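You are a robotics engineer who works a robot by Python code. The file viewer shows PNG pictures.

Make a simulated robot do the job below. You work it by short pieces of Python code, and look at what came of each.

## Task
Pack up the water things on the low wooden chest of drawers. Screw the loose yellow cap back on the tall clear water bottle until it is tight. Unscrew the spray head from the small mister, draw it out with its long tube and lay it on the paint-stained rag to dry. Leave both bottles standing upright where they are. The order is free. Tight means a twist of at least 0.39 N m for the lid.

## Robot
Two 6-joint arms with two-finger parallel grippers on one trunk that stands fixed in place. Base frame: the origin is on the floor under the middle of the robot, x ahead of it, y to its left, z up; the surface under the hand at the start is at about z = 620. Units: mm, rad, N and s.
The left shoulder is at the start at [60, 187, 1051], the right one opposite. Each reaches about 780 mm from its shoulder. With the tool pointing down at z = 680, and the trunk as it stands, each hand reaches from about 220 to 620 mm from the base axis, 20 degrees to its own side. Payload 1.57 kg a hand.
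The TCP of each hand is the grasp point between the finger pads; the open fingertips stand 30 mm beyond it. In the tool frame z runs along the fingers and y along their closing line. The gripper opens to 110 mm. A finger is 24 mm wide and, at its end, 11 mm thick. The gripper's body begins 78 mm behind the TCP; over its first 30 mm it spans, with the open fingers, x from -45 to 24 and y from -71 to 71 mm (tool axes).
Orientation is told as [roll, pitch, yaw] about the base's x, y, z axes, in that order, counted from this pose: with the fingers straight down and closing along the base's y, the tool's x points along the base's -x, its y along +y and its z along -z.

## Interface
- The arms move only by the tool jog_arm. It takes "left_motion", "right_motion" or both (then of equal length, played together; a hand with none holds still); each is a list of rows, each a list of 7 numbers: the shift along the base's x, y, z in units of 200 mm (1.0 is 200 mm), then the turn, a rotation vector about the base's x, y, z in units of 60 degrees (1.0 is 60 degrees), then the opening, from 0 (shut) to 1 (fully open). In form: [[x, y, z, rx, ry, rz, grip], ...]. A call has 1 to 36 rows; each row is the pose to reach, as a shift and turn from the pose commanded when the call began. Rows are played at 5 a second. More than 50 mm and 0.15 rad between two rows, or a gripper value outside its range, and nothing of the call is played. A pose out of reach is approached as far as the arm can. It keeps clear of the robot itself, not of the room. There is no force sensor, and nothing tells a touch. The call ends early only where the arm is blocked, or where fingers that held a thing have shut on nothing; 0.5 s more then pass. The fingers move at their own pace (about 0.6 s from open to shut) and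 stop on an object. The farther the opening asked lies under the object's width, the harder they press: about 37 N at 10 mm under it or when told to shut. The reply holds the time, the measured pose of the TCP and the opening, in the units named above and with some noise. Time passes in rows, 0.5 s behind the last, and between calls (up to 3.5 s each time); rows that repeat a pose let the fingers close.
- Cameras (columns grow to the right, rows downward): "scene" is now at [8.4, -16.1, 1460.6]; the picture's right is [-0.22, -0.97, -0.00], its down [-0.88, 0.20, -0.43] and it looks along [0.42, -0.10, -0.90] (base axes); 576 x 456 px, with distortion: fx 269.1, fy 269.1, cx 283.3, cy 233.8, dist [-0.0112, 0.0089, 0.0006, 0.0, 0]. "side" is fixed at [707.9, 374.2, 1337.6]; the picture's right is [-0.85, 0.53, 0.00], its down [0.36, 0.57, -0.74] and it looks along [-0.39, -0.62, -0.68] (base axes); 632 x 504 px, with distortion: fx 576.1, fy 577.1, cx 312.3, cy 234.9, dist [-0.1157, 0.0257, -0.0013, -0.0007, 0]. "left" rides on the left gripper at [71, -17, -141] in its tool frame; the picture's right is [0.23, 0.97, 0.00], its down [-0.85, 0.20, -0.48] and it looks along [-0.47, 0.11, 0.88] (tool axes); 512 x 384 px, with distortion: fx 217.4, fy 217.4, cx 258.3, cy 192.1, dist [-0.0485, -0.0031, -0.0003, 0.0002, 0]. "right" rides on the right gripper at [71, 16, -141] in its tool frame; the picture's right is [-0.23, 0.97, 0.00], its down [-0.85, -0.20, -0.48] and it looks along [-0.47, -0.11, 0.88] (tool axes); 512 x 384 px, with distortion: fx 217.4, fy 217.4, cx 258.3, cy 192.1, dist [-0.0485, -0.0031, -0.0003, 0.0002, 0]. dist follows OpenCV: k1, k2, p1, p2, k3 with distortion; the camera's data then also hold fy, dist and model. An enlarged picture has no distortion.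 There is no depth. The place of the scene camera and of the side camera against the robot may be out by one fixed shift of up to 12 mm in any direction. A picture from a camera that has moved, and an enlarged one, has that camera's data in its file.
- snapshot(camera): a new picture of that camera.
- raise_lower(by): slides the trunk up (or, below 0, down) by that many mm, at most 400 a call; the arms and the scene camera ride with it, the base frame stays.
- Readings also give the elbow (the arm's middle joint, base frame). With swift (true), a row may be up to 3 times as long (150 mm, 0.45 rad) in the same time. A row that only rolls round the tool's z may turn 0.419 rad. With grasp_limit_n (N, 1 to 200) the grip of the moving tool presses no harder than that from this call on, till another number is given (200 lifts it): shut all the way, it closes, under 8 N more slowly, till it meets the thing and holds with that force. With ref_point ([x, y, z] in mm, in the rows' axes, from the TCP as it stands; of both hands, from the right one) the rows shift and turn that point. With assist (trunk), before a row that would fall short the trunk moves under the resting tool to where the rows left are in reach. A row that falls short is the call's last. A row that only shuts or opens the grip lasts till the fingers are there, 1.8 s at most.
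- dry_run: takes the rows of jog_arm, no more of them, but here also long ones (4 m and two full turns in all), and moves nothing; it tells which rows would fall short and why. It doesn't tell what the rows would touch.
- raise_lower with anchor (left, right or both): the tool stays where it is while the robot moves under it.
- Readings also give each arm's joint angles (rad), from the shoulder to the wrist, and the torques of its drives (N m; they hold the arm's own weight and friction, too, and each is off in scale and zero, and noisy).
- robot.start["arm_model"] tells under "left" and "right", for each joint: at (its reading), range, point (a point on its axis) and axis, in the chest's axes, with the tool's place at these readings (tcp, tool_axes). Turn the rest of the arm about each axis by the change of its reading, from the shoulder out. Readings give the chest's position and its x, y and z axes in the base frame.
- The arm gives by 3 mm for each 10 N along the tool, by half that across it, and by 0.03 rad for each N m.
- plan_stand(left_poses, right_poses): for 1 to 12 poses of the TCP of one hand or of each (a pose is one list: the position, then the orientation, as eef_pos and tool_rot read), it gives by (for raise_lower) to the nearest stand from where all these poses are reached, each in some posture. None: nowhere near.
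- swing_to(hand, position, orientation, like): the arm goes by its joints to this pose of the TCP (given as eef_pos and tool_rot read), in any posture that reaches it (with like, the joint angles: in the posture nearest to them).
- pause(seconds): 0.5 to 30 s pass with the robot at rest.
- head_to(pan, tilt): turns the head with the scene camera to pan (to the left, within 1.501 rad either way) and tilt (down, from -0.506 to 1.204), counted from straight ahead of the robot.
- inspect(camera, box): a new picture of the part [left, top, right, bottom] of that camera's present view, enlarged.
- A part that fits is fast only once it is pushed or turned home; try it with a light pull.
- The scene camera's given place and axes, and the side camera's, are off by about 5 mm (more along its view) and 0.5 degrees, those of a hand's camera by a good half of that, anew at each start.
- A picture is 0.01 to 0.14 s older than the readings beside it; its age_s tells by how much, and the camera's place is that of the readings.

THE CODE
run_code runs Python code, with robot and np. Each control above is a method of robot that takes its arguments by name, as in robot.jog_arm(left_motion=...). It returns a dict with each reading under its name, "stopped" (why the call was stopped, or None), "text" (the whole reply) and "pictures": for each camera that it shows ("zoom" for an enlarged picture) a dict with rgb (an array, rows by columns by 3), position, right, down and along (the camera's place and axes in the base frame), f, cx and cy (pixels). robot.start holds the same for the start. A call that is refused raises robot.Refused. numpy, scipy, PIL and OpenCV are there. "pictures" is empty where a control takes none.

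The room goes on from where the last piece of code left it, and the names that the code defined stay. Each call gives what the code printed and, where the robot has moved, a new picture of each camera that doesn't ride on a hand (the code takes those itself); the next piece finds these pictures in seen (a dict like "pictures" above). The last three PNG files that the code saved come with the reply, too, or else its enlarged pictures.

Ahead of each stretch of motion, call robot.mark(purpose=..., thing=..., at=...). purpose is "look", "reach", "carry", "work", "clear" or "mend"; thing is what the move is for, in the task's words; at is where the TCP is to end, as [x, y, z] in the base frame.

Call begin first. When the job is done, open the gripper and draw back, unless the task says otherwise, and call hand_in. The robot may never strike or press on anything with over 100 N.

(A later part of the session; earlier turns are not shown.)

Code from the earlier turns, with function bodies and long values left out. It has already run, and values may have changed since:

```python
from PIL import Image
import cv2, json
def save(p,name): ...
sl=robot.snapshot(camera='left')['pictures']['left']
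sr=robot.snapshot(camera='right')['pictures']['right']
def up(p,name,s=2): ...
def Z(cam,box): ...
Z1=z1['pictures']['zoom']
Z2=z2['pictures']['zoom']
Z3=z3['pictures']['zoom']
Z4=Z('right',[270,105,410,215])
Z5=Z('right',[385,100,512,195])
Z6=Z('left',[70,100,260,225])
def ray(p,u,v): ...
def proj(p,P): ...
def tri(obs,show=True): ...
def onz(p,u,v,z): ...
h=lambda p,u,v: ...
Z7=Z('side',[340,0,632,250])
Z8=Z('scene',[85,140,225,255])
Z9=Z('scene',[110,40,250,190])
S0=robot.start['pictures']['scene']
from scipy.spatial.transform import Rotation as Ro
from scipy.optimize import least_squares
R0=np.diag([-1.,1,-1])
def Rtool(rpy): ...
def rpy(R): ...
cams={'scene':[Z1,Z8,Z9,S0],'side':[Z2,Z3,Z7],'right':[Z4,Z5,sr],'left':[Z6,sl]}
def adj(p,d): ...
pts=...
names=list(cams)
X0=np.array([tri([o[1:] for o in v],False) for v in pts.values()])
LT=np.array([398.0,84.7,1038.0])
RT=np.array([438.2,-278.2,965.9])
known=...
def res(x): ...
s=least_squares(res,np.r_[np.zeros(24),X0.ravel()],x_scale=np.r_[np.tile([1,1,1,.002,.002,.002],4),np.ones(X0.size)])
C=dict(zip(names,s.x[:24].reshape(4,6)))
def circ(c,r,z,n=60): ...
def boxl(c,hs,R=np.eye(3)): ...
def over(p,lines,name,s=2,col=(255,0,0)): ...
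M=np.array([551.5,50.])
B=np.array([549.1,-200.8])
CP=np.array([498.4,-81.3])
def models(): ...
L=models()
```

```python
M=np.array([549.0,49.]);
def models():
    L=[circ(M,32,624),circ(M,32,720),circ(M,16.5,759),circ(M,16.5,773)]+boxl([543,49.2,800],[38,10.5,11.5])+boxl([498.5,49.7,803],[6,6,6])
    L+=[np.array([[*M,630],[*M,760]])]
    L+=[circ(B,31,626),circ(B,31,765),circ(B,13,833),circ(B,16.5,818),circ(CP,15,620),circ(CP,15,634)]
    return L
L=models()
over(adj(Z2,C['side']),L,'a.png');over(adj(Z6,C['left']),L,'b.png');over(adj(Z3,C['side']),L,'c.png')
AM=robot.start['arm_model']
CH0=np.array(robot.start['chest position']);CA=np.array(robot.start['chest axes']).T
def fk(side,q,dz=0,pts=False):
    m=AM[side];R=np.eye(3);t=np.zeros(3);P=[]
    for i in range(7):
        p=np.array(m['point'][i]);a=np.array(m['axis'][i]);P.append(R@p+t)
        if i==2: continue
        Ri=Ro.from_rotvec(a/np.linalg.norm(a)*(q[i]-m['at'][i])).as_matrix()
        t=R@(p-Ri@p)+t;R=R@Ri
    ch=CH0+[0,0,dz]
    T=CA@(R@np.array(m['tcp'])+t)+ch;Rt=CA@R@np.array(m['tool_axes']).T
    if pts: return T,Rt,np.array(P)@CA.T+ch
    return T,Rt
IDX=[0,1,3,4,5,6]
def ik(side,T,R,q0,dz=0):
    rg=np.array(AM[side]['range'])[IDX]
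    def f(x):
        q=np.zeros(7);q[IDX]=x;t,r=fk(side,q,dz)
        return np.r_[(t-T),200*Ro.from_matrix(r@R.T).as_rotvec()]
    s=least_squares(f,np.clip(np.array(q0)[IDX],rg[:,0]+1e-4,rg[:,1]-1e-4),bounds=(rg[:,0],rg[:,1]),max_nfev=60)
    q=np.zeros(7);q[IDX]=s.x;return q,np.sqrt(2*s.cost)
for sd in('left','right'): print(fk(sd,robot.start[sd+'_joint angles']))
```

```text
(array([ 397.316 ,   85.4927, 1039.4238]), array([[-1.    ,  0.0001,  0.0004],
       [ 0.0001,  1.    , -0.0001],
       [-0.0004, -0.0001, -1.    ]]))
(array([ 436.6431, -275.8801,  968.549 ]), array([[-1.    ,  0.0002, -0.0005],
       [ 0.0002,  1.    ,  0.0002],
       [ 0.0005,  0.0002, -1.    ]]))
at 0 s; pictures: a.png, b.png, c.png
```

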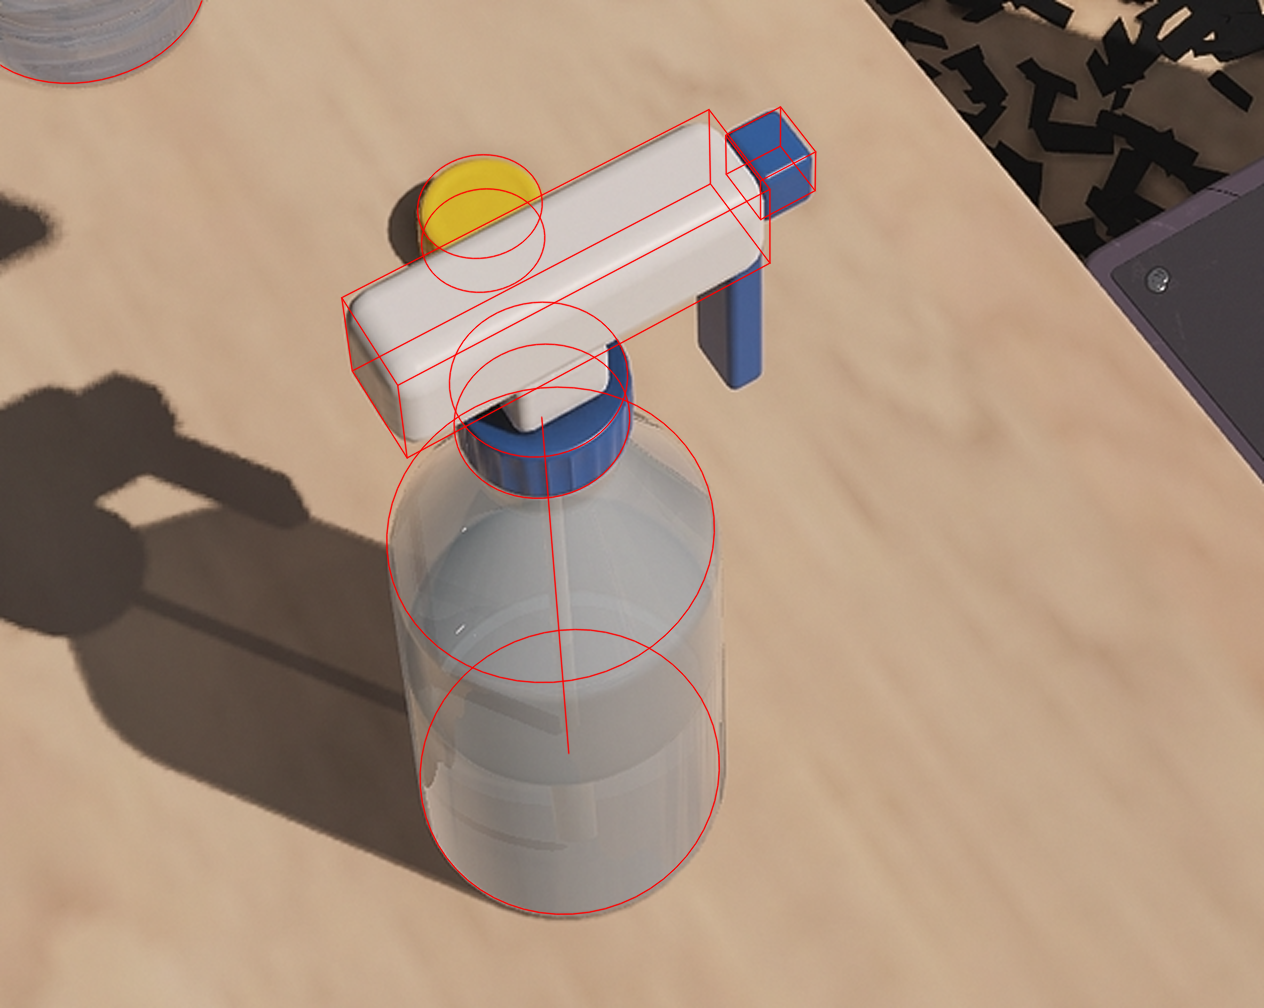

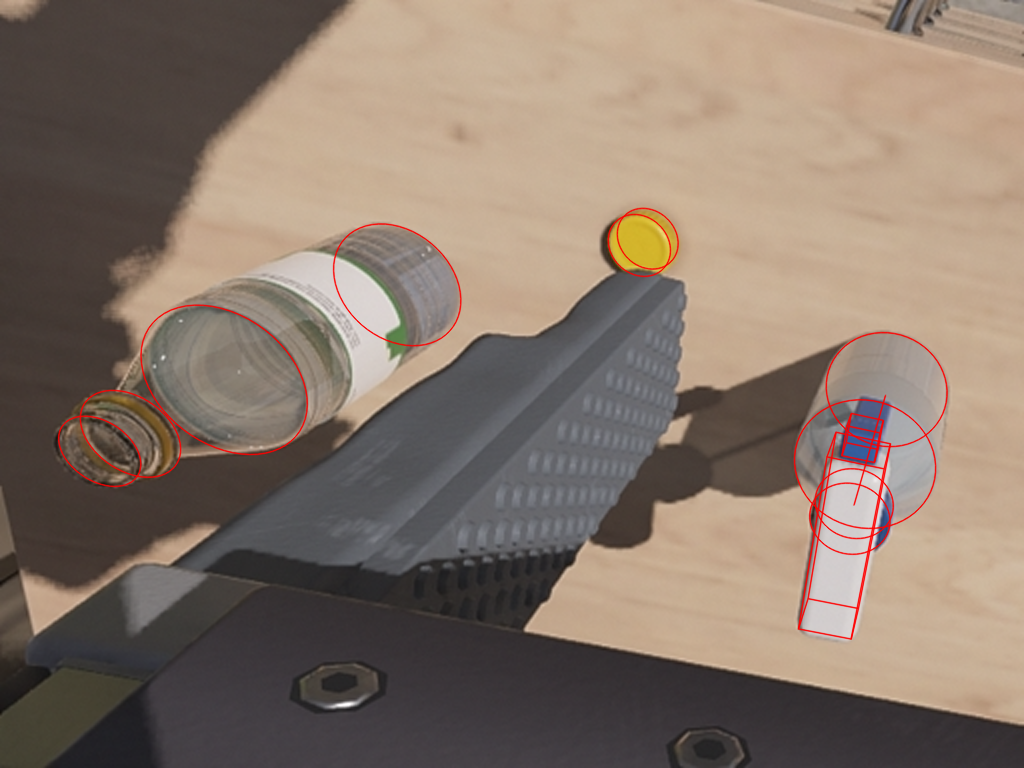

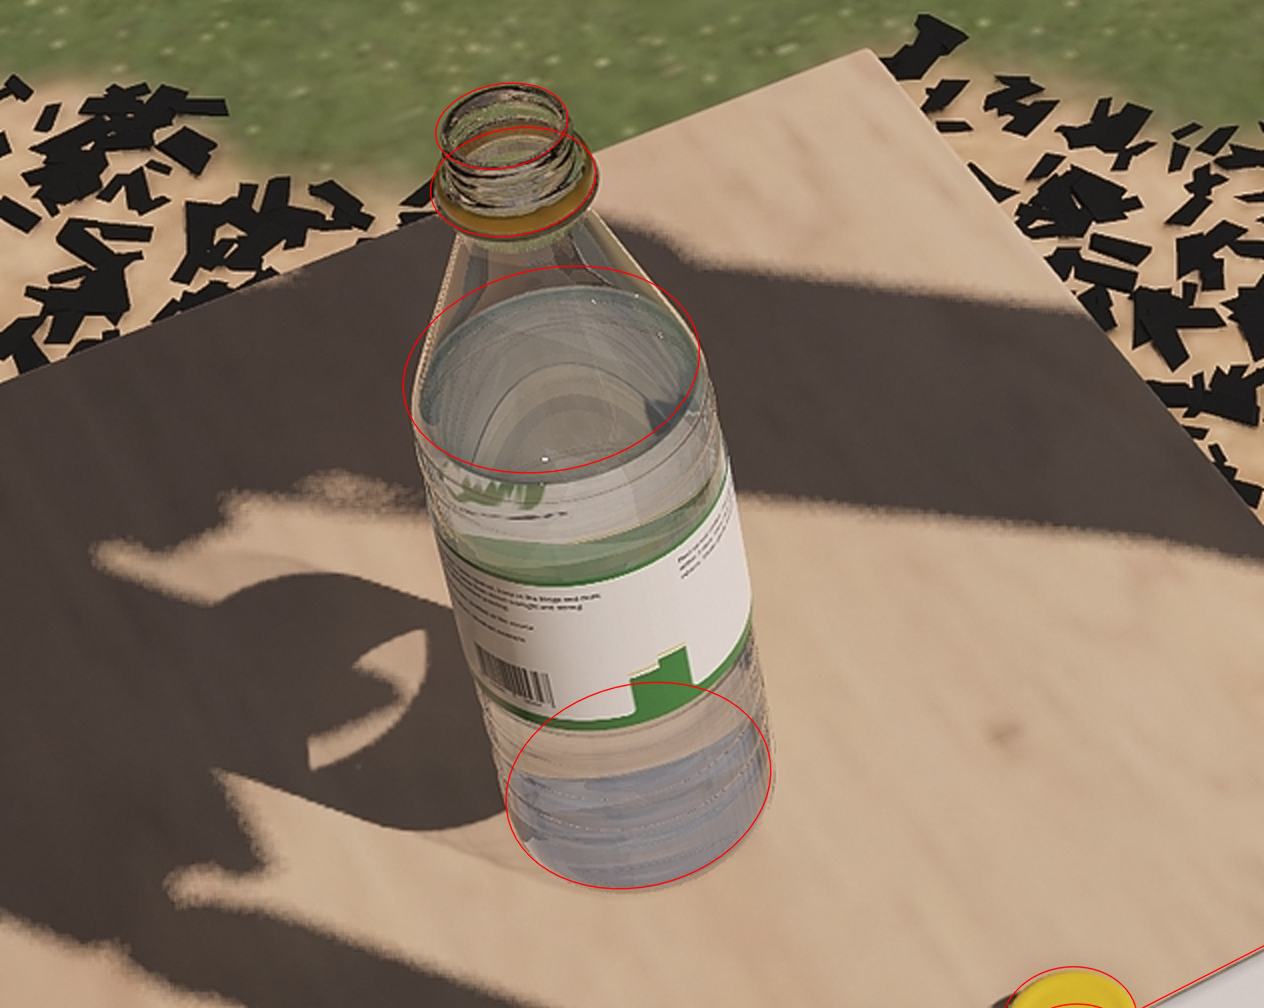

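```python
M=np.array([548.5,49.5]);B=np.array([548.8,-200.8])
print('trigger tip');tri([h(adj(Z2,C['side']),732,362),h(adj(Z5,C['right']),552,258),h(adj(Z1,C['scene']),256,540)])
print('tube tip');tri([h(adj(Z5,C['right']),175,297),h(adj(Z2,C['side']),572,735)])
d2r=np.pi/180
def Rz(a): return Ro.from_euler('z',a*d2r).as_matrix()
def Ry(a): return Ro.from_euler('y',a*d2r).as_matrix()
def Rdown(yaw): return Rz(yaw)@R0
def Rside(yaw,tilt,camup=True):
    z=np.array([np.cos(tilt*d2r),0,-np.sin(tilt*d2r)]);x=np.array([np.sin(tilt*d2r),0,np.cos(tilt*d2r)])*(1 if camup else -1)
    return Rz(yaw)@np.stack([x,np.cross(z,x),z],1)
def allik(side,T,R,dz):
    out=[]
    for q4 in(-2,0,2):
        for q5 in((1.2,) if q4 else (1.2,-.5)):
            for q6 in(-2,0,2):
                q,e=ik(side,T,R,[0,1.2,0,1.2,q4,q5,q6],dz)
                if e<.5 and not any(np.abs(q-o).max()<.05 for o in out): out.append(q)
    return out
for dz in(-60,0,40):
    print('dz',dz)
    for yaw,tilt in((50,10),(55,15),(60,15),(55,25)):
        for q in allik('right',np.r_[M,695],Rside(yaw,tilt),dz): print(' R',yaw,tilt,q.round(2),fk('right',q,dz,True)[2][[3,5]].round().tolist())
    for yaw,tilt in((-55,5),(-60,10),(-65,10)):
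        for q in allik('left',np.r_[B,735],Rside(yaw,tilt),dz): print(' L',yaw,tilt,q.round(2),fk('left',q,dz,True)[2][[3,5]].round().tolist())
    for yaw,tilt in((0,26),(-15,26),(-15,36),(0,40)):
        for q in allik('left',np.r_[545,410,648],Rside(yaw,tilt),dz): print(' lay',yaw,tilt,q.round(2),fk('left',q,dz,True)[2][[3,5]].round().tolist())
    print(' top',ik('left',np.r_[M,818],Rdown(0),robot.start['left_joint angles'],dz),ik('left',np.r_[M[0]-12,M[1],975],Rdown(0),robot.start['left_joint angles'],dz))
    print(' cap',ik('right',np.r_[CP,653],Rdown(0),robot.start['right_joint angles'],dz),ik('right',np.r_[B,870],Rdown(0),robot.start['right_joint angles'],dz))
```

```text
trigger tip
[508.   50.1 745.7] [[-0.3, 0.2, 0.0], [0.4, -0.2, 0.0], [-0.1, 0.0, -0.1]]
tube tip
[544.2  41.5 620.9] [[-0.0, 0.0, -0.0], [0.0, -0.0, 0.0]]
dz -60
 R 50 10 [-0.16  1.48  0.    1.6   2.42  1.34  0.05] [[344.0, -142.0, 986.0], [395.0, -134.0, 737.0]]
 R 55 15 [-0.12  1.42  0.    1.58  2.27  1.22  0.11] [[346.0, -151.0, 1002.0], [414.0, -143.0, 758.0]]
 R 60 15 [-0.09  1.44  0.    1.5   2.13  1.19  0.18] [[347.0, -161.0, 997.0], [431.0, -154.0, 758.0]]
 R 55 25 [-0.15  1.29  0.    1.65  2.25  1.    0.17] [[341.0, -144.0, 1038.0], [422.0, -131.0, 798.0]]
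 L -55 5 [-0.5   1.48  0.    1.34  2.65  1.2   0.15] [[313.0, 50.0, 984.0], [410.0, -2.0, 756.0]]
 L -60 10 [-0.46  1.43  0.    1.33  2.48  1.09  0.23] [[318.0, 61.0, 999.0], [429.0, 6.0, 777.0]]
 L -65 10 [-0.42  1.46  0.    1.25  2.32  1.08  0.32] [[323.0, 71.0, 991.0], [448.0, 16.0, 777.0]]
 lay 0 26 [0.7  1.42 0.   1.62 2.41 1.04 0.08] [[281.0, 372.0, 1001.0], [327.0, 410.0, 755.0]]
 lay -15 26 [0.79 1.47 0.   1.38 1.94 0.99 0.3 ] [[262.0, 393.0, 986.0], [334.0, 467.0, 755.0]]
 lay -15 36 [ 0.75  1.37  0.    1.43 -1.27 -0.8  -2.74] [[271.0, 383.0, 1017.0], [355.0, 461.0, 791.0]]
 lay -15 36 [0.75 1.37 0.   1.43 1.87 0.8  0.41] [[271.0, 383.0, 1017.0], [355.0, 461.0, 791.0]]
 lay 0 40 [ 0.64  1.28  0.    1.64 -0.79 -0.7  -2.93] [[288.0, 357.0, 1042.0], [359.0, 410.0, 804.0]]
 lay 0 40 [0.64 1.28 0.   1.64 2.35 0.7  0.21] [[288.0, 357.0, 1042.0], [359.0, 410.0, 804.0]]
 top (array([-0.2763,  1.0101,  0.    ,  0.9089,  0.    ,  1.2225,  0.2763]), np.float64(1.23387012166194e-12)) (array([-0.2828,  1.0246,  0.    ,  0.2483, -0.    ,  1.859 ,  0.2829]), np.float64(2.561087178828825))
 cap (array([-0.2368,  1.1491,  0.    ,  1.3556, -0.    ,  0.6367,  0.2366]), np.float64(1.1413021782247134e-12)) (array([ 0.0282,  0.8599,  0.    ,  1.0006, -0.0001,  1.2809, -0.0284]), np.float64(2.5105454791421372e-11))
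dz 0
 R 50 10 [-0.16  1.69  0.    1.35  2.41  1.32  0.07] [[336.0, -143.0, 984.0], [395.0, -134.0, 737.0]]
 R 55 15 [-0.12  1.63  0.    1.35  2.27  1.2   0.13] [[341.0, -152.0, 1001.0], [414.0, -143.0, 758.0]]
 R 60 15 [-0.09  1.65  0.    1.26  2.12  1.18  0.21] [[341.0, -162.0, 995.0], [431.0, -154.0, 758.0]]
 R 55 25 [-0.15  1.5   0.    1.46  2.26  1.01  0.16] [[344.0, -143.0, 1039.0], [422.0, -131.0, 798.0]]
 L -55 5 [-0.5   1.71  0.    1.07  2.64  1.16  0.17] [[305.0, 55.0, 980.0], [410.0, -2.0, 756.0]]
 L -60 10 [-0.46  1.65  0.    1.09  2.47  1.07  0.25] [[314.0, 63.0, 996.0], [429.0, 6.0, 777.0]]
 L -65 10 [-0.42  1.68  0.    0.99  2.3   1.06  0.35] [[316.0, 74.0, 986.0], [448.0, 16.0, 777.0]]
 lay 0 26 [0.7  1.64 0.   1.38 2.4  1.02 0.09] [[278.0, 369.0, 1000.0], [327.0, 410.0, 755.0]]
 lay -15 26 [0.79 1.7  0.   1.12 1.91 0.98 0.34] [[256.0, 387.0, 982.0], [334.0, 467.0, 755.0]]
 lay -15 36 [ 0.75  1.58  0.    1.22 -1.28 -0.8  -2.73] [[270.0, 382.0, 1016.0], [355.0, 461.0, 791.0]]
 lay -15 36 [0.75 1.58 0.   1.22 1.86 0.8  0.41] [[270.0, 382.0, 1016.0], [355.0, 461.0, 791.0]]
 lay 0 40 [ 0.64  1.48  0.    1.45 -0.77 -0.71 -2.95] [[291.0, 360.0, 1043.0], [359.0, 410.0, 804.0]]
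 lay 0 40 [0.64 1.48 0.   1.45 2.37 0.71 0.19] [[291.0, 360.0, 1043.0], [359.0, 410.0, 804.0]]
 top (array([-0.2763,  1.1038,  0.    ,  0.9599,  0.    ,  1.0777,  0.2763]), np.float64(4.7840011950352154e-14)) (array([-0.2828,  0.8869,  0.    ,  0.77  , -0.    ,  1.4845,  0.2829]), np.float64(1.8220099776556526e-13))
 cap (array([-0.2368,  1.3273,  0.    ,  1.2361, -0.    ,  0.5781,  0.2366]), np.float64(8.641596454823838e-14)) (array([ 0.0282,  0.9301,  0.    ,  1.1049, -0.0001,  1.1064, -0.0284]), np.float64(5.288853270556306e-13))
dz 40
 R 50 10 [-0.16  1.85  0.    1.13  2.4   1.28  0.11] [[322.0, -145.0, 980.0], [395.0, -134.0, 737.0]]
 R 55 15 [-0.12  1.79  0.    1.14  2.25  1.17  0.17] [[330.0, -153.0, 997.0], [414.0, -143.0, 758.0]]
 R 60 15 [-0.09  1.82  0.    1.03  2.1   1.15  0.26] [[328.0, -163.0, 989.0], [431.0, -154.0, 758.0]]
 R 55 25 [-0.15  1.65  0.    1.29  2.25  1.    0.18] [[339.0, -144.0, 1037.0], [422.0, -131.0, 798.0]]
 L -55 5 [-0.5   1.9   0.    0.8   2.62  1.09  0.22] [[289.0, 64.0, 969.0], [410.0, -2.0, 756.0]]
 L -60 10 [-0.46  1.83  0.    0.84  2.44  1.02  0.3 ] [[301.0, 70.0, 986.0], [429.0, 6.0, 777.0]]
 L -65 10 [-0.42  1.88  0.    0.7   2.26  1.    0.43] [[300.0, 82.0, 972.0], [448.0, 16.0, 777.0]]
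 lay 0 26 [0.7  1.79 0.   1.18 2.38 0.99 0.13] [[269.0, 362.0, 997.0], [327.0, 410.0, 755.0]]
 lay -15 26 [ 0.79  1.88  0.    0.86 -1.28 -0.96 -2.71] [[244.0, 375.0, 973.0], [334.0, 467.0, 754.0]]
 lay -15 26 [0.79 1.88 0.   0.86 1.86 0.96 0.43] [[244.0, 375.0, 973.0], [334.0, 467.0, 755.0]]
 lay -15 36 [ 0.75  1.74  0.    1.02 -1.32 -0.79 -2.67] [[263.0, 376.0, 1011.0], [355.0, 461.0, 791.0]]
 lay -15 36 [0.75 1.74 0.   1.02 1.82 0.79 0.47] [[263.0, 376.0, 1011.0], [355.0, 461.0, 791.0]]
 lay 0 40 [ 0.64  1.63  0.    1.29 -0.79 -0.7  -2.93] [[288.0, 357.0, 1042.0], [359.0, 410.0, 804.0]]
 lay 0 40 [0.64 1.63 0.   1.29 2.35 0.7  0.21] [[288.0, 357.0, 1042.0], [359.0, 410.0, 804.0]]
 top (array([-0.2763,  1.1868,  0.    ,  0.9508,  0.    ,  1.0038,  0.2763]), np.float64(2.603845055086654e-13)) (array([-0.2829,  0.8942,  0.    ,  0.9136, -0.    ,  1.3336,  0.2829]), np.float64(4.323183503593937e-14))
 cap (array([-0.2368,  1.4599,  0.    ,  1.1154, -0.    ,  0.5661,  0.2366]), np.float64(1.0446377903130226e-12)) (array([ 0.0283,  0.9977,  0.    ,  1.1345, -0.0001,  1.0092, -0.0284]), np.float64(2.1043919220278585e-12))
at 0 s; pictures: none, as the robot has not moved
```

```python
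from scipy.spatial import cKDTree
from scipy.interpolate import CubicSpline, PchipInterpolator
from scipy.spatial.transform import Slerp
def grid(x,y,z,s=8):
    g=[np.linspace(a,b,max(2,int(abs(b-a)/s)+1)) for a,b in(x,y,z)]
    return np.stack(np.meshgrid(*g),-1).reshape(-1,3)
def handpts(side,w):
    cy=-17 if side=='left' else 16
    P=[grid((-12,12),(s*w/2,s*(w/2+11)),(0,30)) for s in(-1,1)]+[grid((-14,14),(s*w/2,s*(w/2+16)),(-95,0)) for s in(-1,1)]
    P+=[grid((-30,30),(-66,66),(-135,-78),12),grid((-62,-25),(-16,16),(-135,-95)),grid((50,105),(cy-20,cy+20),(-180,-130),10)]
    return np.vstack(P)
def body(side,q,w,dz=0,extra=None):
    T,R,J=fk(side,q,dz,True);H=handpts(side,w)
    if extra is not None: H=np.vstack([H,extra])
    P=[np.c_[H@R.T+T,np.zeros(len(H))]]
    for a,b,r in((T-R[:,2]*160,J[5],46),(J[5],J[4],55),(J[4],J[3],62),(J[3],J[1],62)):
        P.append(np.c_[np.linspace(a,b,12),np.full(12,r)])
    return np.vstack(P)
def dcyl(P,c,r,z0,z1):
    dr=np.linalg.norm(P[:,:2]-c,axis=1)-r;dz=np.maximum(z0-P[:,2],P[:,2]-z1)
    return (np.hypot(np.maximum(dr,0),np.maximum(dz,0))+np.minimum(np.maximum(dr,dz),0)-P[:,3]).min()
def dbox(P,lo,hi):
    d=np.maximum(np.array(lo)-P[:,:3],P[:,:3]-np.array(hi));return (np.linalg.norm(np.maximum(d,0),axis=1)+np.minimum(d.max(1),0)-P[:,3]).min()
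def clear(P,head=True):
    d=dict(bot=min(dcyl(P,B,31,620,775),dcyl(P,B,18,775,836)),mis=min(dcyl(P,M,32,620,735),dcyl(P,M,17,735,775)),tab=dbox(P,[330,-420,0],[1100,575,620]),cap=dcyl(P,CP,15,620,634))
    if head: d['head']=dbox(P,[492,38,745],[582,61,812])
    return {k:int(v) for k,v in d.items()}
def darms(P,Q):
    from scipy.spatial.distance import cdist
    return int((cdist(P[:,:3],Q[:,:3])-P[:,3:]-Q[:,3]).min())
cmd={'left':[LT.copy(),R0.copy(),1.],'right':[RT.copy(),R0.copy(),1.]}
last=robot.start
def rows(side,path):
    T0,Rc,_=cmd[side];out=[];prev=np.zeros(3)
    for T,R,g in path:
        rv=Ro.from_matrix(R@Rc.T).as_rotvec();n=np.linalg.norm(rv)
        if n>1e-6:
            alt=rv/n*(n-2*np.pi)
            if np.linalg.norm(alt-prev)<np.linalg.norm(rv-prev): rv=alt
        prev=rv;out.append([float(v) for v in np.r_[(np.array(T)-T0)/200,rv/(np.pi/3),np.clip(g,0,1)]])
    return out
def show(r):
    print('t',r['t'],'stopped',r['stopped'],'chest',r['chest position'])
    for sd in('left','right'):
        T,R,g=cmd[sd];Rm=Rtool(r[sd+'_tool_rot'])
        print(sd,r[sd+'_eef_pos'],'err',(np.array(r[sd+'_eef_pos'])-T).round(1),Ro.from_matrix(Rm@R.T).as_rotvec().round(3),'w',r[sd+'_width'],'\n   q',r[sd+'_joint angles'],'tq',r[sd+'_joint torques'])
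def go(left=None,right=None,dry=False,**kw):
    global last
    a={}
    if left: a['left_motion']=rows('left',left)
    if right: a['right_motion']=rows('right',right)
    if dry: r=robot.dry_run(**a);print(r['text']);return r
    r=robot.jog_arm(**a,**kw);last=r
    if left: cmd['left']=[np.array(left[-1][0],float),left[-1][1],left[-1][2]]
    if right: cmd['right']=[np.array(right[-1][0],float),right[-1][1],right[-1][2]]
    show(r)
    if r['stopped']: print(r['text'])
    return r
def trunk(): return last['chest position'][2]-CH0[2]
def check(left=None,right=None,head=True,extra={},every=2):
    q={s:np.array(last[s+'_joint angles']) for s in cmd};pv={s:cmd[s] for s in cmd};n=len(left or right);mx=[0,0]
    for i in range(n):
        Bd={};txt=''
        for s,p in(('left',left),('right',right)):
            T,R,g=p[i] if p else cmd[s]
            if p:
                q[s],e=ik(s,T,R,q[s],trunk())
                mx=[max(mx[0],np.linalg.norm(T-pv[s][0])),max(mx[1],Ro.from_matrix(R@pv[s][1].T).magnitude())];pv[s]=p[i]
            Bd[s]=body(s,q[s],110*g,trunk(),extra.get(s))
            if p: txt+=f" {s[0]} {np.round(T).astype(int).tolist()} {q[s][IDX].round(2).tolist()} e{e:.0f} {list(clear(Bd[s],head).values())}"
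        if i%every==0 or i==n-1: print(i,txt,'arms',darms(Bd['left'],Bd['right']))
    print('max step',mx)
def ease(n,a=.2):
    t=np.linspace(0,1,401);v=np.minimum(1,np.minimum(t,1-t)/a+.15);s=np.cumsum(v);s=(s-s[0])/(s[-1]-s[0]);return np.interp(np.arange(1,n+1)/n,t,s)
def bez(P,s):
    P=[np.array(p,float) for p in P]
    while len(P)>1: P=[a+(b-a)*s for a,b in zip(P,P[1:])]
    return P[0]
def jpath(side,Q,n,g0,g1,a=.2):
    T0,R_=fk(side,Q[0],trunk());dT=cmd[side][0]-T0;out=[]
    for s in ease(n,a):
        T,R=fk(side,bez(Q,s),trunk());out.append((T+dT*(1-s),Ro.from_matrix(R).as_matrix(),g0+(g1-g0)*s))
    return out
RM=Rside(55,12);TM=np.r_[M,692]-RM[:,2]*5
TMpre=TM-RM[:,2]*85
qR0=np.array(last['right_joint angles']);qR1,e=ik('right',TMpre,RM,[0,1.6,0,1.4,2.3,1.2,.1]);print(qR1,e)
qRm,e=ik('right',TMpre-RM[:,2]*30+[0,0,110],Rside(65,25),qR1);print(qRm,e)
n=24
pR=jpath('right',[qR0,(qR0+qR1)/2,qR1],n,1,1)
pL=[(bez([LT,[500,55,1020],[*M,885]],s),Rdown(-180*s),1-.55*s) for s in ease(n,.12)]
check(pL,pR)
```

```text
[ 0.1008  1.5855  0.      1.6183  2.0914  1.3921 -0.0552] 1.5205875791425112e-11
[0.1793 1.0203 0.     1.9648 1.7532 1.1003 0.1698] 3.3380623041937436e-13
0  l [401, 84, 1037] [-0.3, 0.26, 1.6, 0.0, 1.28, 0.25] e0 [295, 262, 387, 391, 211] r [438, -271, 960] [0.24, 0.45, 1.62, 0.03, 1.09, -0.23] e0 [125, 300, 308, 320, 274] arms 215
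2  l [416, 80, 1034] [-0.3, 0.32, 1.53, 0.0, 1.3, 0.01] e0 [292, 255, 383, 387, 207] r [435, -242, 938] [0.23, 0.52, 1.62, 0.14, 1.11, -0.22] e0 [115, 267, 278, 296, 239] arms 192
4  l [433, 75, 1028] [-0.29, 0.39, 1.45, -0.0, 1.31, -0.28] e0 [289, 237, 377, 381, 193] r [430, -194, 909] [0.21, 0.62, 1.62, 0.33, 1.14, -0.21] e0 [112, 219, 238, 267, 187] arms 157
6  l [450, 70, 1019] [-0.29, 0.45, 1.37, -0.0, 1.31, -0.56] e0 [287, 220, 369, 375, 180] r [427, -145, 885] [0.2, 0.73, 1.62, 0.54, 1.17, -0.19] e0 [108, 177, 207, 228, 141] arms 129
8  l [465, 66, 1009] [-0.29, 0.52, 1.3, -0.0, 1.32, -0.85] e0 [286, 205, 359, 366, 167] r [429, -102, 868] [0.19, 0.85, 1.61, 0.74, 1.2, -0.17] e0 [75, 143, 187, 197, 102] arms 111
10  l [480, 63, 997] [-0.29, 0.59, 1.24, -0.0, 1.32, -1.14] e0 [274, 192, 347, 355, 155] r [435, -65, 854] [0.18, 0.96, 1.61, 0.94, 1.23, -0.15] e0 [60, 115, 174, 183, 72] arms 100
12  l [494, 59, 983] [-0.29, 0.65, 1.18, -0.0, 1.31, -1.43] e0 [252, 178, 333, 338, 141] r [445, -36, 840] [0.16, 1.07, 1.61, 1.15, 1.26, -0.13] e0 [44, 88, 164, 178, 47] arms 91
14  l [506, 57, 967] [-0.29, 0.72, 1.12, 0.0, 1.3, -1.72] e0 [232, 162, 317, 319, 125] r [459, -16, 823] [0.15, 1.18, 1.62, 1.35, 1.29, -0.12] e0 [46, 60, 154, 166, 27] arms 81
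16  l [518, 54, 950] [-0.28, 0.79, 1.06, 0.0, 1.29, -2.01] e0 [215, 144, 299, 300, 107] r [474, -6, 801] [0.14, 1.29, 1.62, 1.56, 1.32, -0.1] e0 [40, 32, 141, 133, 19] arms 86
18  l [529, 52, 930] [-0.28, 0.86, 1.01, 0.0, 1.28, -2.3] e0 [204, 124, 279, 279, 87] r [487, -5, 772] [0.12, 1.4, 1.62, 1.76, 1.34, -0.08] e0 [29, 25, 108, 101, 28] arms 106
20  l [540, 51, 908] [-0.28, 0.93, 0.95, 0.0, 1.26, -2.59] e0 [197, 103, 257, 258, 66] r [496, -12, 739] [0.11, 1.51, 1.62, 1.95, 1.37, -0.07] e0 [36, 29, 74, 71, 31] arms 129
22  l [547, 50, 889] [-0.28, 0.99, 0.91, 0.0, 1.24, -2.82] e0 [197, 84, 238, 240, 48] r [498, -20, 716] [0.1, 1.57, 1.62, 2.07, 1.39, -0.06] e0 [44, 42, 54, 59, 32] arms 141
23  l [548, 50, 885] [-0.28, 1.0, 0.9, 0.0, 1.24, -2.87] e0 [197, 80, 234, 237, 44] r [498, -23, 711] [0.1, 1.59, 1.62, 2.09, 1.39, -0.06] e0 [44, 46, 49, 58, 35] arms 144
max step [np.float64(29.401401677335215), 0.14332737139421578]
at 0 s; pictures: none, as the robot has not moved
```

```python
qm=(qR0+qR1)/2+[0,-.05,0,.35,.35,0,0]
pR=jpath('right',[qR0,qm,qR1],n,1,1)
check(pL,pR)
go(pL,pR,dry=True);
```

```text
0  l [401, 84, 1037] [-0.3, 0.26, 1.6, 0.0, 1.28, 0.25] e0 [295, 262, 387, 391, 211] r [435, -269, 959] [0.24, 0.45, 1.63, 0.04, 1.09, -0.23] e0 [126, 298, 306, 318, 271] arms 213
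2  l [416, 80, 1034] [-0.3, 0.32, 1.53, 0.0, 1.3, 0.01] e0 [292, 255, 383, 387, 207] r [423, -229, 933] [0.23, 0.51, 1.66, 0.19, 1.11, -0.22] e0 [123, 259, 270, 292, 229] arms 182
4  l [433, 75, 1028] [-0.29, 0.39, 1.45, -0.0, 1.31, -0.28] e0 [289, 237, 377, 381, 193] r [408, -169, 904] [0.22, 0.61, 1.71, 0.43, 1.14, -0.21] e0 [133, 212, 230, 264, 173] arms 136
6  l [450, 70, 1019] [-0.29, 0.45, 1.37, -0.0, 1.31, -0.56] e0 [287, 220, 369, 375, 180] r [401, -115, 887] [0.2, 0.71, 1.75, 0.67, 1.17, -0.19] e0 [109, 176, 207, 230, 130] arms 103
8  l [465, 66, 1009] [-0.29, 0.52, 1.3, -0.0, 1.32, -0.85] e0 [286, 205, 359, 366, 167] r [404, -72, 876] [0.19, 0.82, 1.78, 0.9, 1.2, -0.17] e0 [94, 148, 196, 217, 99] arms 87
10  l [480, 63, 997] [-0.29, 0.59, 1.24, -0.0, 1.32, -1.14] e0 [274, 192, 347, 355, 155] r [416, -41, 864] [0.18, 0.93, 1.79, 1.12, 1.23, -0.15] e0 [79, 121, 189, 213, 72] arms 85
12  l [494, 59, 983] [-0.29, 0.65, 1.18, -0.0, 1.31, -1.43] e0 [252, 178, 333, 338, 141] r [432, -21, 849] [0.16, 1.04, 1.79, 1.32, 1.26, -0.13] e0 [69, 91, 180, 200, 46] arms 89
14  l [506, 57, 967] [-0.29, 0.72, 1.12, 0.0, 1.3, -1.72] e0 [232, 162, 317, 319, 125] r [451, -10, 827] [0.15, 1.16, 1.78, 1.51, 1.29, -0.12] e0 [55, 61, 167, 168, 29] arms 87
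16  l [518, 54, 950] [-0.28, 0.79, 1.06, 0.0, 1.29, -2.01] e0 [215, 144, 299, 300, 107] r [469, -7, 800] [0.14, 1.27, 1.75, 1.69, 1.32, -0.1] e0 [48, 35, 140, 136, 26] arms 97
18  l [529, 52, 930] [-0.28, 0.86, 1.01, 0.0, 1.28, -2.3] e0 [204, 124, 279, 279, 87] r [484, -10, 768] [0.12, 1.39, 1.71, 1.85, 1.34, -0.08] e0 [37, 32, 106, 102, 38] arms 117
20  l [540, 51, 908] [-0.28, 0.93, 0.95, 0.0, 1.26, -2.59] e0 [197, 103, 257, 258, 66] r [494, -16, 736] [0.11, 1.5, 1.66, 1.99, 1.37, -0.07] e0 [42, 35, 73, 73, 30] arms 136
22  l [547, 50, 889] [-0.28, 0.99, 0.91, 0.0, 1.24, -2.82] e0 [197, 84, 238, 240, 48] r [497, -21, 715] [0.1, 1.57, 1.63, 2.07, 1.39, -0.06] e0 [45, 44, 54, 60, 33] arms 143
23  l [548, 50, 885] [-0.28, 1.0, 0.9, 0.0, 1.24, -2.87] e0 [197, 80, 234, 237, 44] r [498, -23, 711] [0.1, 1.59, 1.62, 2.09, 1.39, -0.06] e0 [44, 46, 49, 58, 35] arms 144
max step [np.float64(34.505924285160255), 0.15725157968269352]
every row is in reach
at 0 s; pictures: scene, side
```

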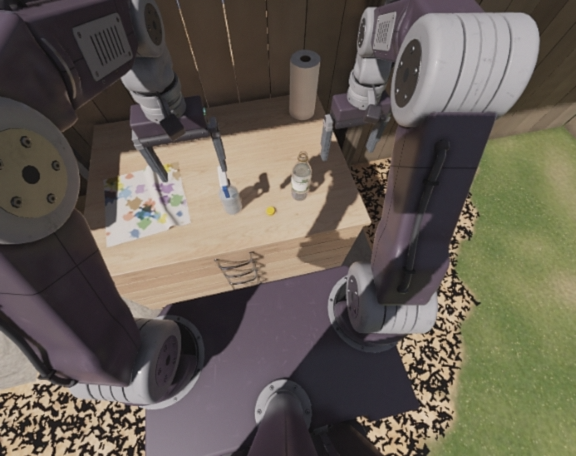

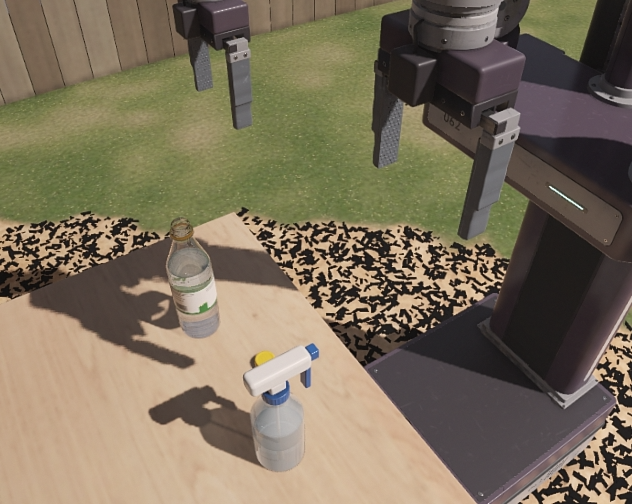

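```python
n=27
TMpre=TM-RM[:,2]*92
qR1,e=ik('right',TMpre,RM,qR1)
qm=(qR0+qR1)/2+[0,-.05,0,.35,.35,0,0]
pR=jpath('right',[qR0,qm,qR1],n,1,1);pR[-1]=(TMpre,RM,1)
pL=[(bez([LT,[500,55,1020],[*M,875]],s),Rdown(-179.5*s),1-.55*s) for s in ease(n,.12)]
robot.mark(purpose='reach',thing='small mister and its spray head',at=[float(v) for v in TM])
go(pL,pR)
sl=robot.snapshot(camera='left')['pictures']['left'];sr=robot.snapshot(camera='right')['pictures']['right']
L=models();over(sl,L[:-6],'a.png');over(sr,L[:-6],'b.png')
```

```text
t 6.8 stopped None chest [2.1, -1.3, 1050.3]
left [547.2, 49.3, 877.1] err [-1.3 -0.2  2.1] [0.001 0.004 0.001] w 48.9 
   q [-0.276, 0.995, 0.0, 0.939, 0.0, 1.21, -2.855] tq [-1.68, -14.87, 0.03, -4.97, -0.03, 0.2, -0.08]
right [491.3, -27.3, 714.3] err [-2.8  0.9  2.1] [-0.001 -0.002  0.002] w 109.8 
   q [0.115, 1.566, 0.0, 1.672, 2.084, 1.408, -0.089] tq [-0.32, -11.37, -0.58, -0.55, -0.04, 1.28, -0.08]
at 7 s; pictures: scene, side, a.png, b.png
```

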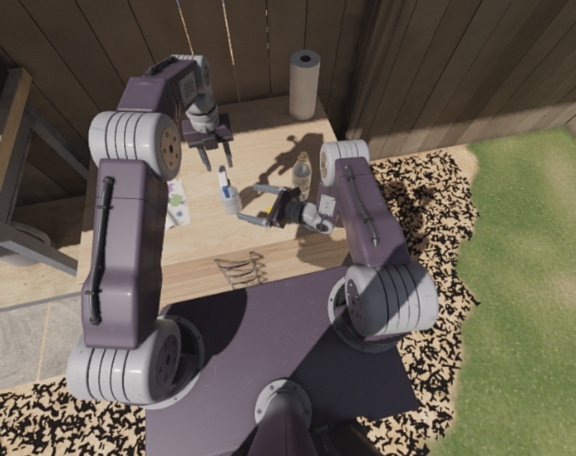

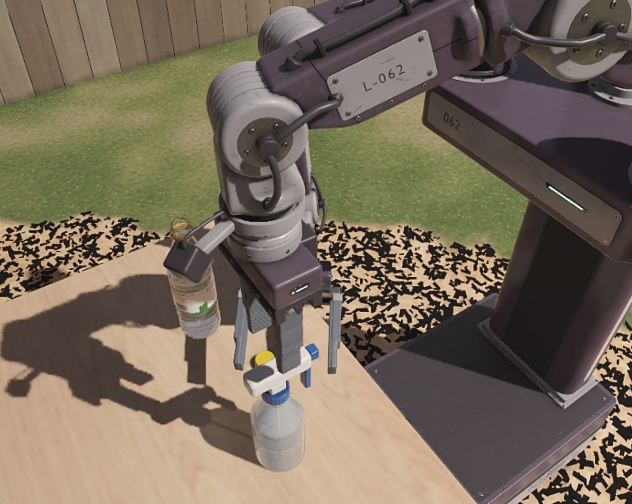

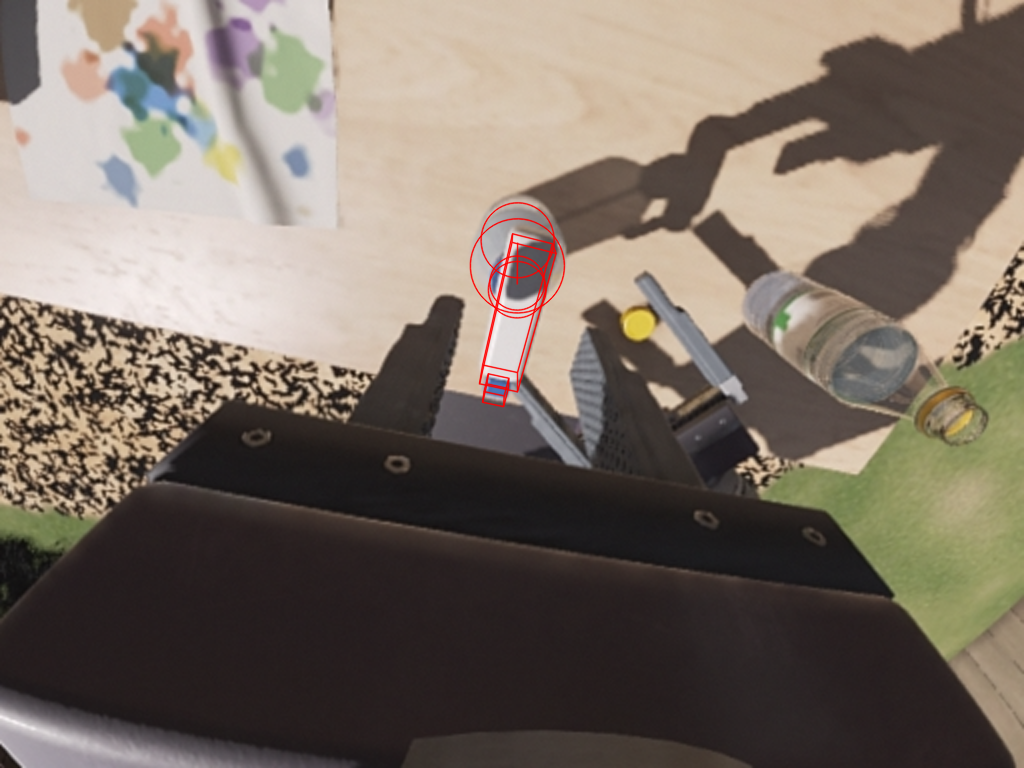

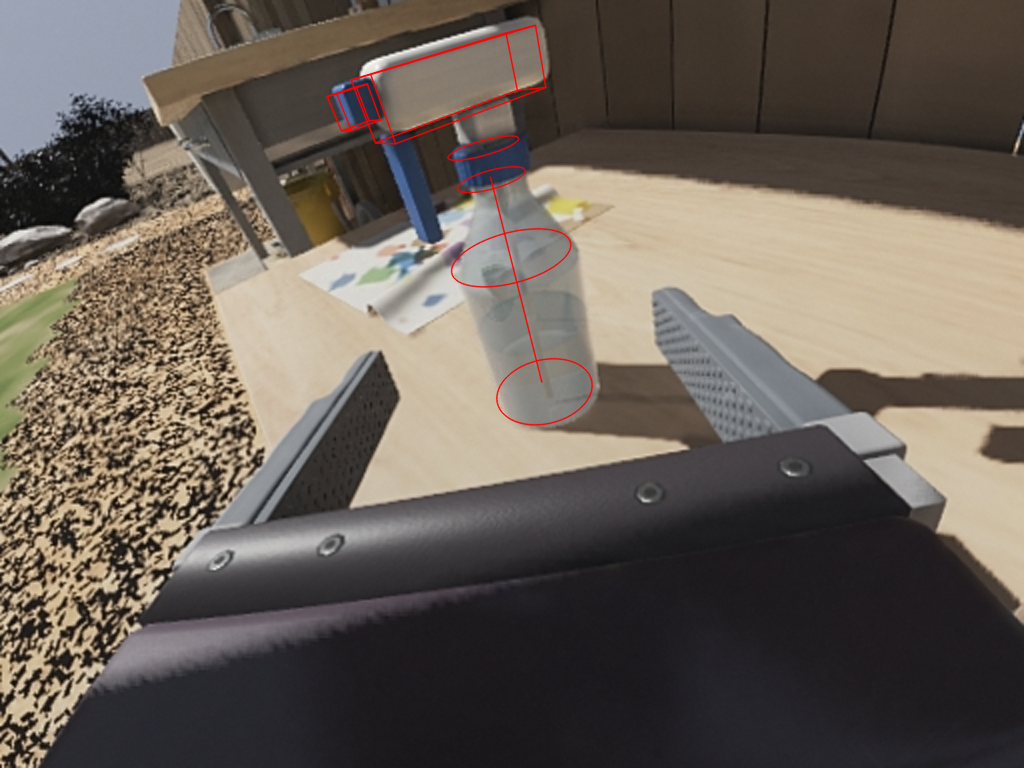

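```python
def meas(side,r=None):
    r=r or last;return np.array(r[side+'_eef_pos']),Rtool(r[side+'_tool_rot'])
def fingl(side,r=None):
    r=r or last;T,R=meas(side,r);w=r[side+'_width'];L=[]
    for s in(-1,1):
        L.append(np.array([[12,s*w/2,-60],[12,s*w/2,30],[-12,s*w/2,30],[-12,s*w/2,-60]])@R.T+T)
    return L
HC={s:np.r_[R0.T@C[s][:3],R0.T@C[s][3:]] for s in('left','right')}
def hadj(p,side,r=None,d=None):
    T,R=meas(side,r);d=HC[side] if d is None else d
    return adj(p,np.r_[R@d[:3],R@d[3:]])
st1=last
Y1=Z('right',[160,110,360,260]);Y2=Z('right',[150,0,320,128]);Y3=Z('left',[190,95,350,215]);Y4=Z('left',[360,120,512,234])
over(hadj(Y1,'right'),fingl('right')+L[:2],'a.png');over(hadj(Y2,'right'),L[:-6],'b.png');over(hadj(Y3,'left'),fingl('left')+L[4:-7]+L[-2:],'c.png')
```

```text
at 7 s; pictures: a.png, b.png, c.png
```

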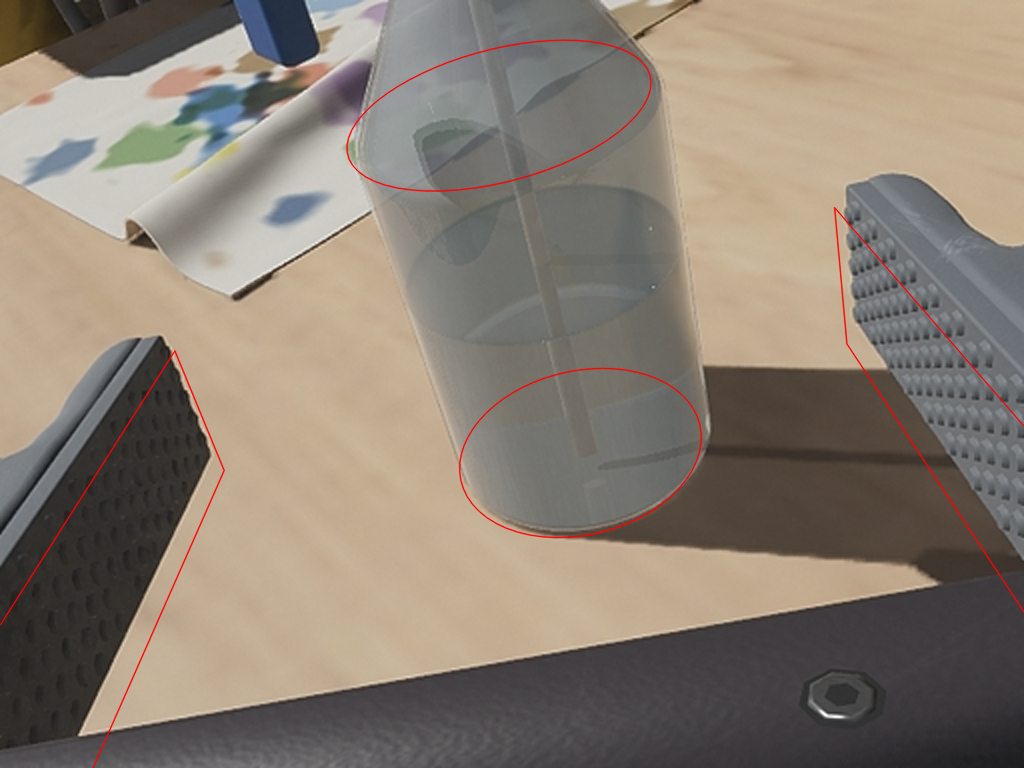

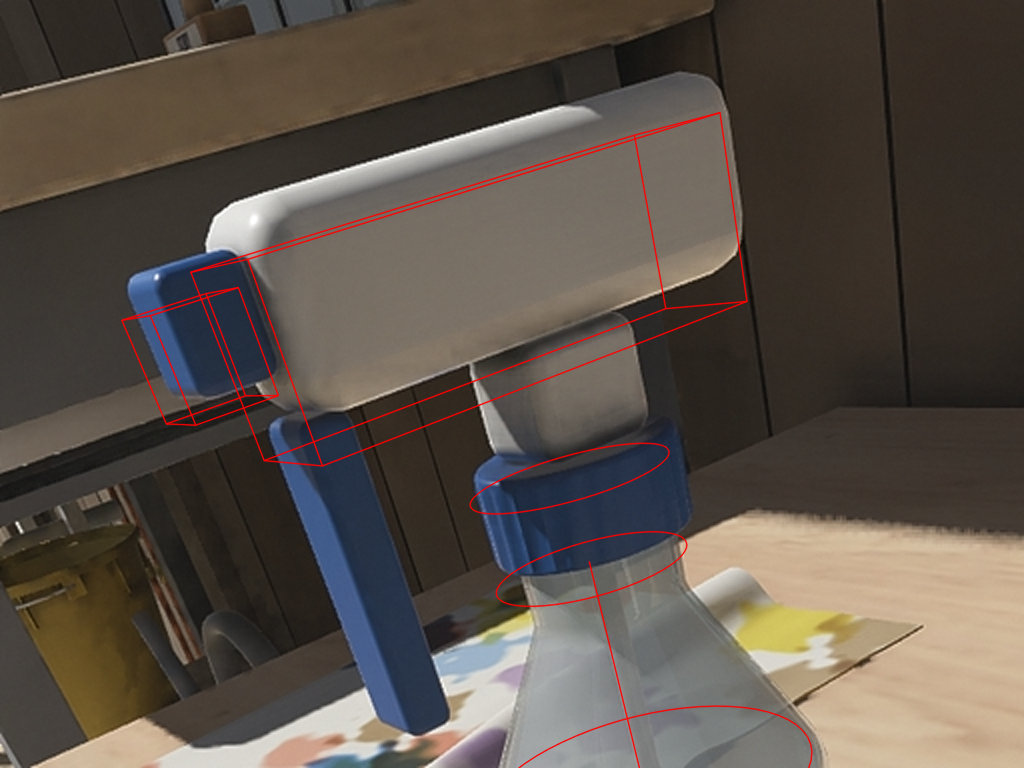

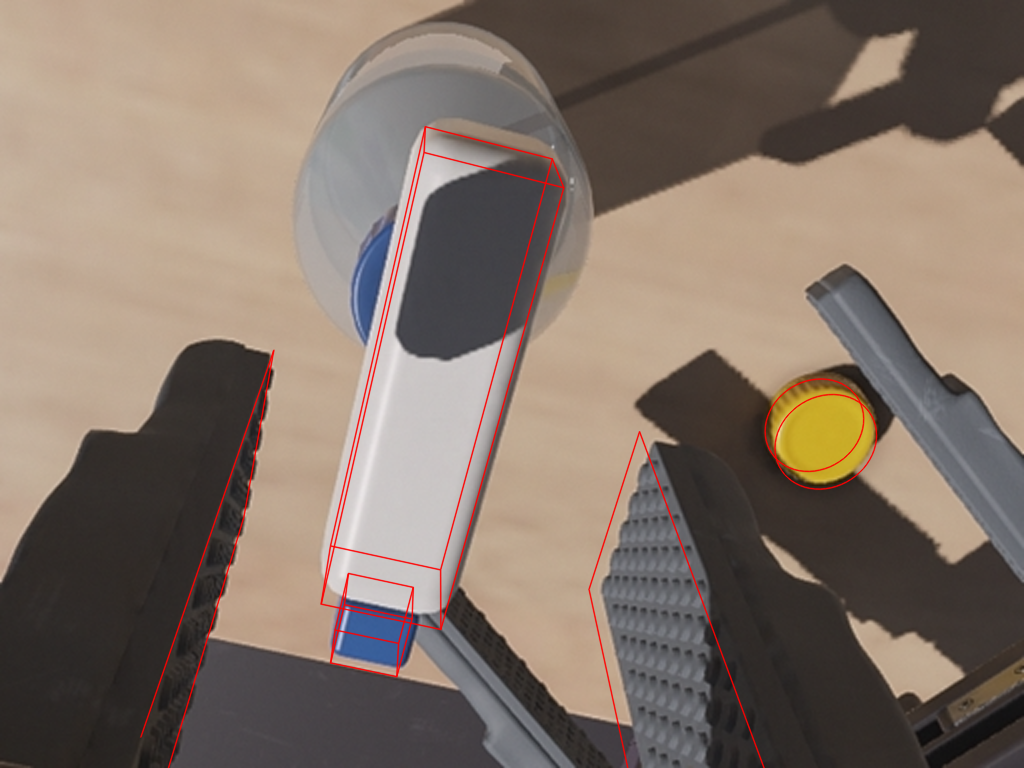

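```python
def camR(p):
    U,_,V=np.linalg.svd(np.stack([p['right'],p['down'],p['along']],1));return U@V
for sd,p0,p1,T0 in(('left',Z6,Y3,LT),('right',Z4,Y1,RT)):
    for r,p,c in((robot.start,p0,(T0,R0)),(st1,p1,cmd[sd])):
        T,R=meas(sd,r);Tf,Rf=fk(sd,r[sd+'_joint angles'])
        print(sd,'cam in meas',(R.T@(p['position']-T)).round(1),'in cmd',(c[1].T@(p['position']-c[0])).round(1),'in fk',(Rf.T@(p['position']-Tf)).round(1),'fk-cmd',(Tf-c[0]).round(1),Ro.from_matrix(c[1].T@camR(p)).as_rotvec(),Ro.from_matrix(Rf.T@camR(p)).as_rotvec())
r=robot.snapshot(camera='left');print(r['text'],r.keys())
up(Y4,'a.png');up(Y3,'b.png');up(Y2,'c.png')
```

```text
left cam in meas [  70.8  -16.3 -141.7] in cmd [  70.7  -16.4 -141.8] in fk [  70.   -17.2 -140.4] fk-cmd [-0.7  0.8  1.4] [-0.4197 -0.3328  1.3117] [-0.4195 -0.3323  1.3118]
left cam in meas [  71.   -16.  -140.2] in cmd [  70.2  -15.7 -142. ] in fk [  73.1  -14.6 -139. ] fk-cmd [-3.2  1.   3.2] [-0.4223 -0.3374  1.3114] [-0.421  -0.3353  1.3137]
right cam in meas [  70.3   17.4 -140.9] in cmd [  70.    17.5 -141. ] in fk [  68.5   15.2 -138.3] fk-cmd [-1.6  2.3  2.6] [-0.3554 -0.4477  1.7575] [-0.3557 -0.4482  1.7573]
right cam in meas [  71.8   17.2 -139.8] in cmd [  73.7   14.4 -141.1] in fk [  70.2   19.4 -139.6] fk-cmd [-4.2  2.   3.6] [-0.3556 -0.4446  1.7574] [-0.354  -0.4466  1.7597]
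taken dict_keys(['stopped', 'text', 'taken', 'pictures'])
at 7 s; pictures: a.png, b.png, c.png
```

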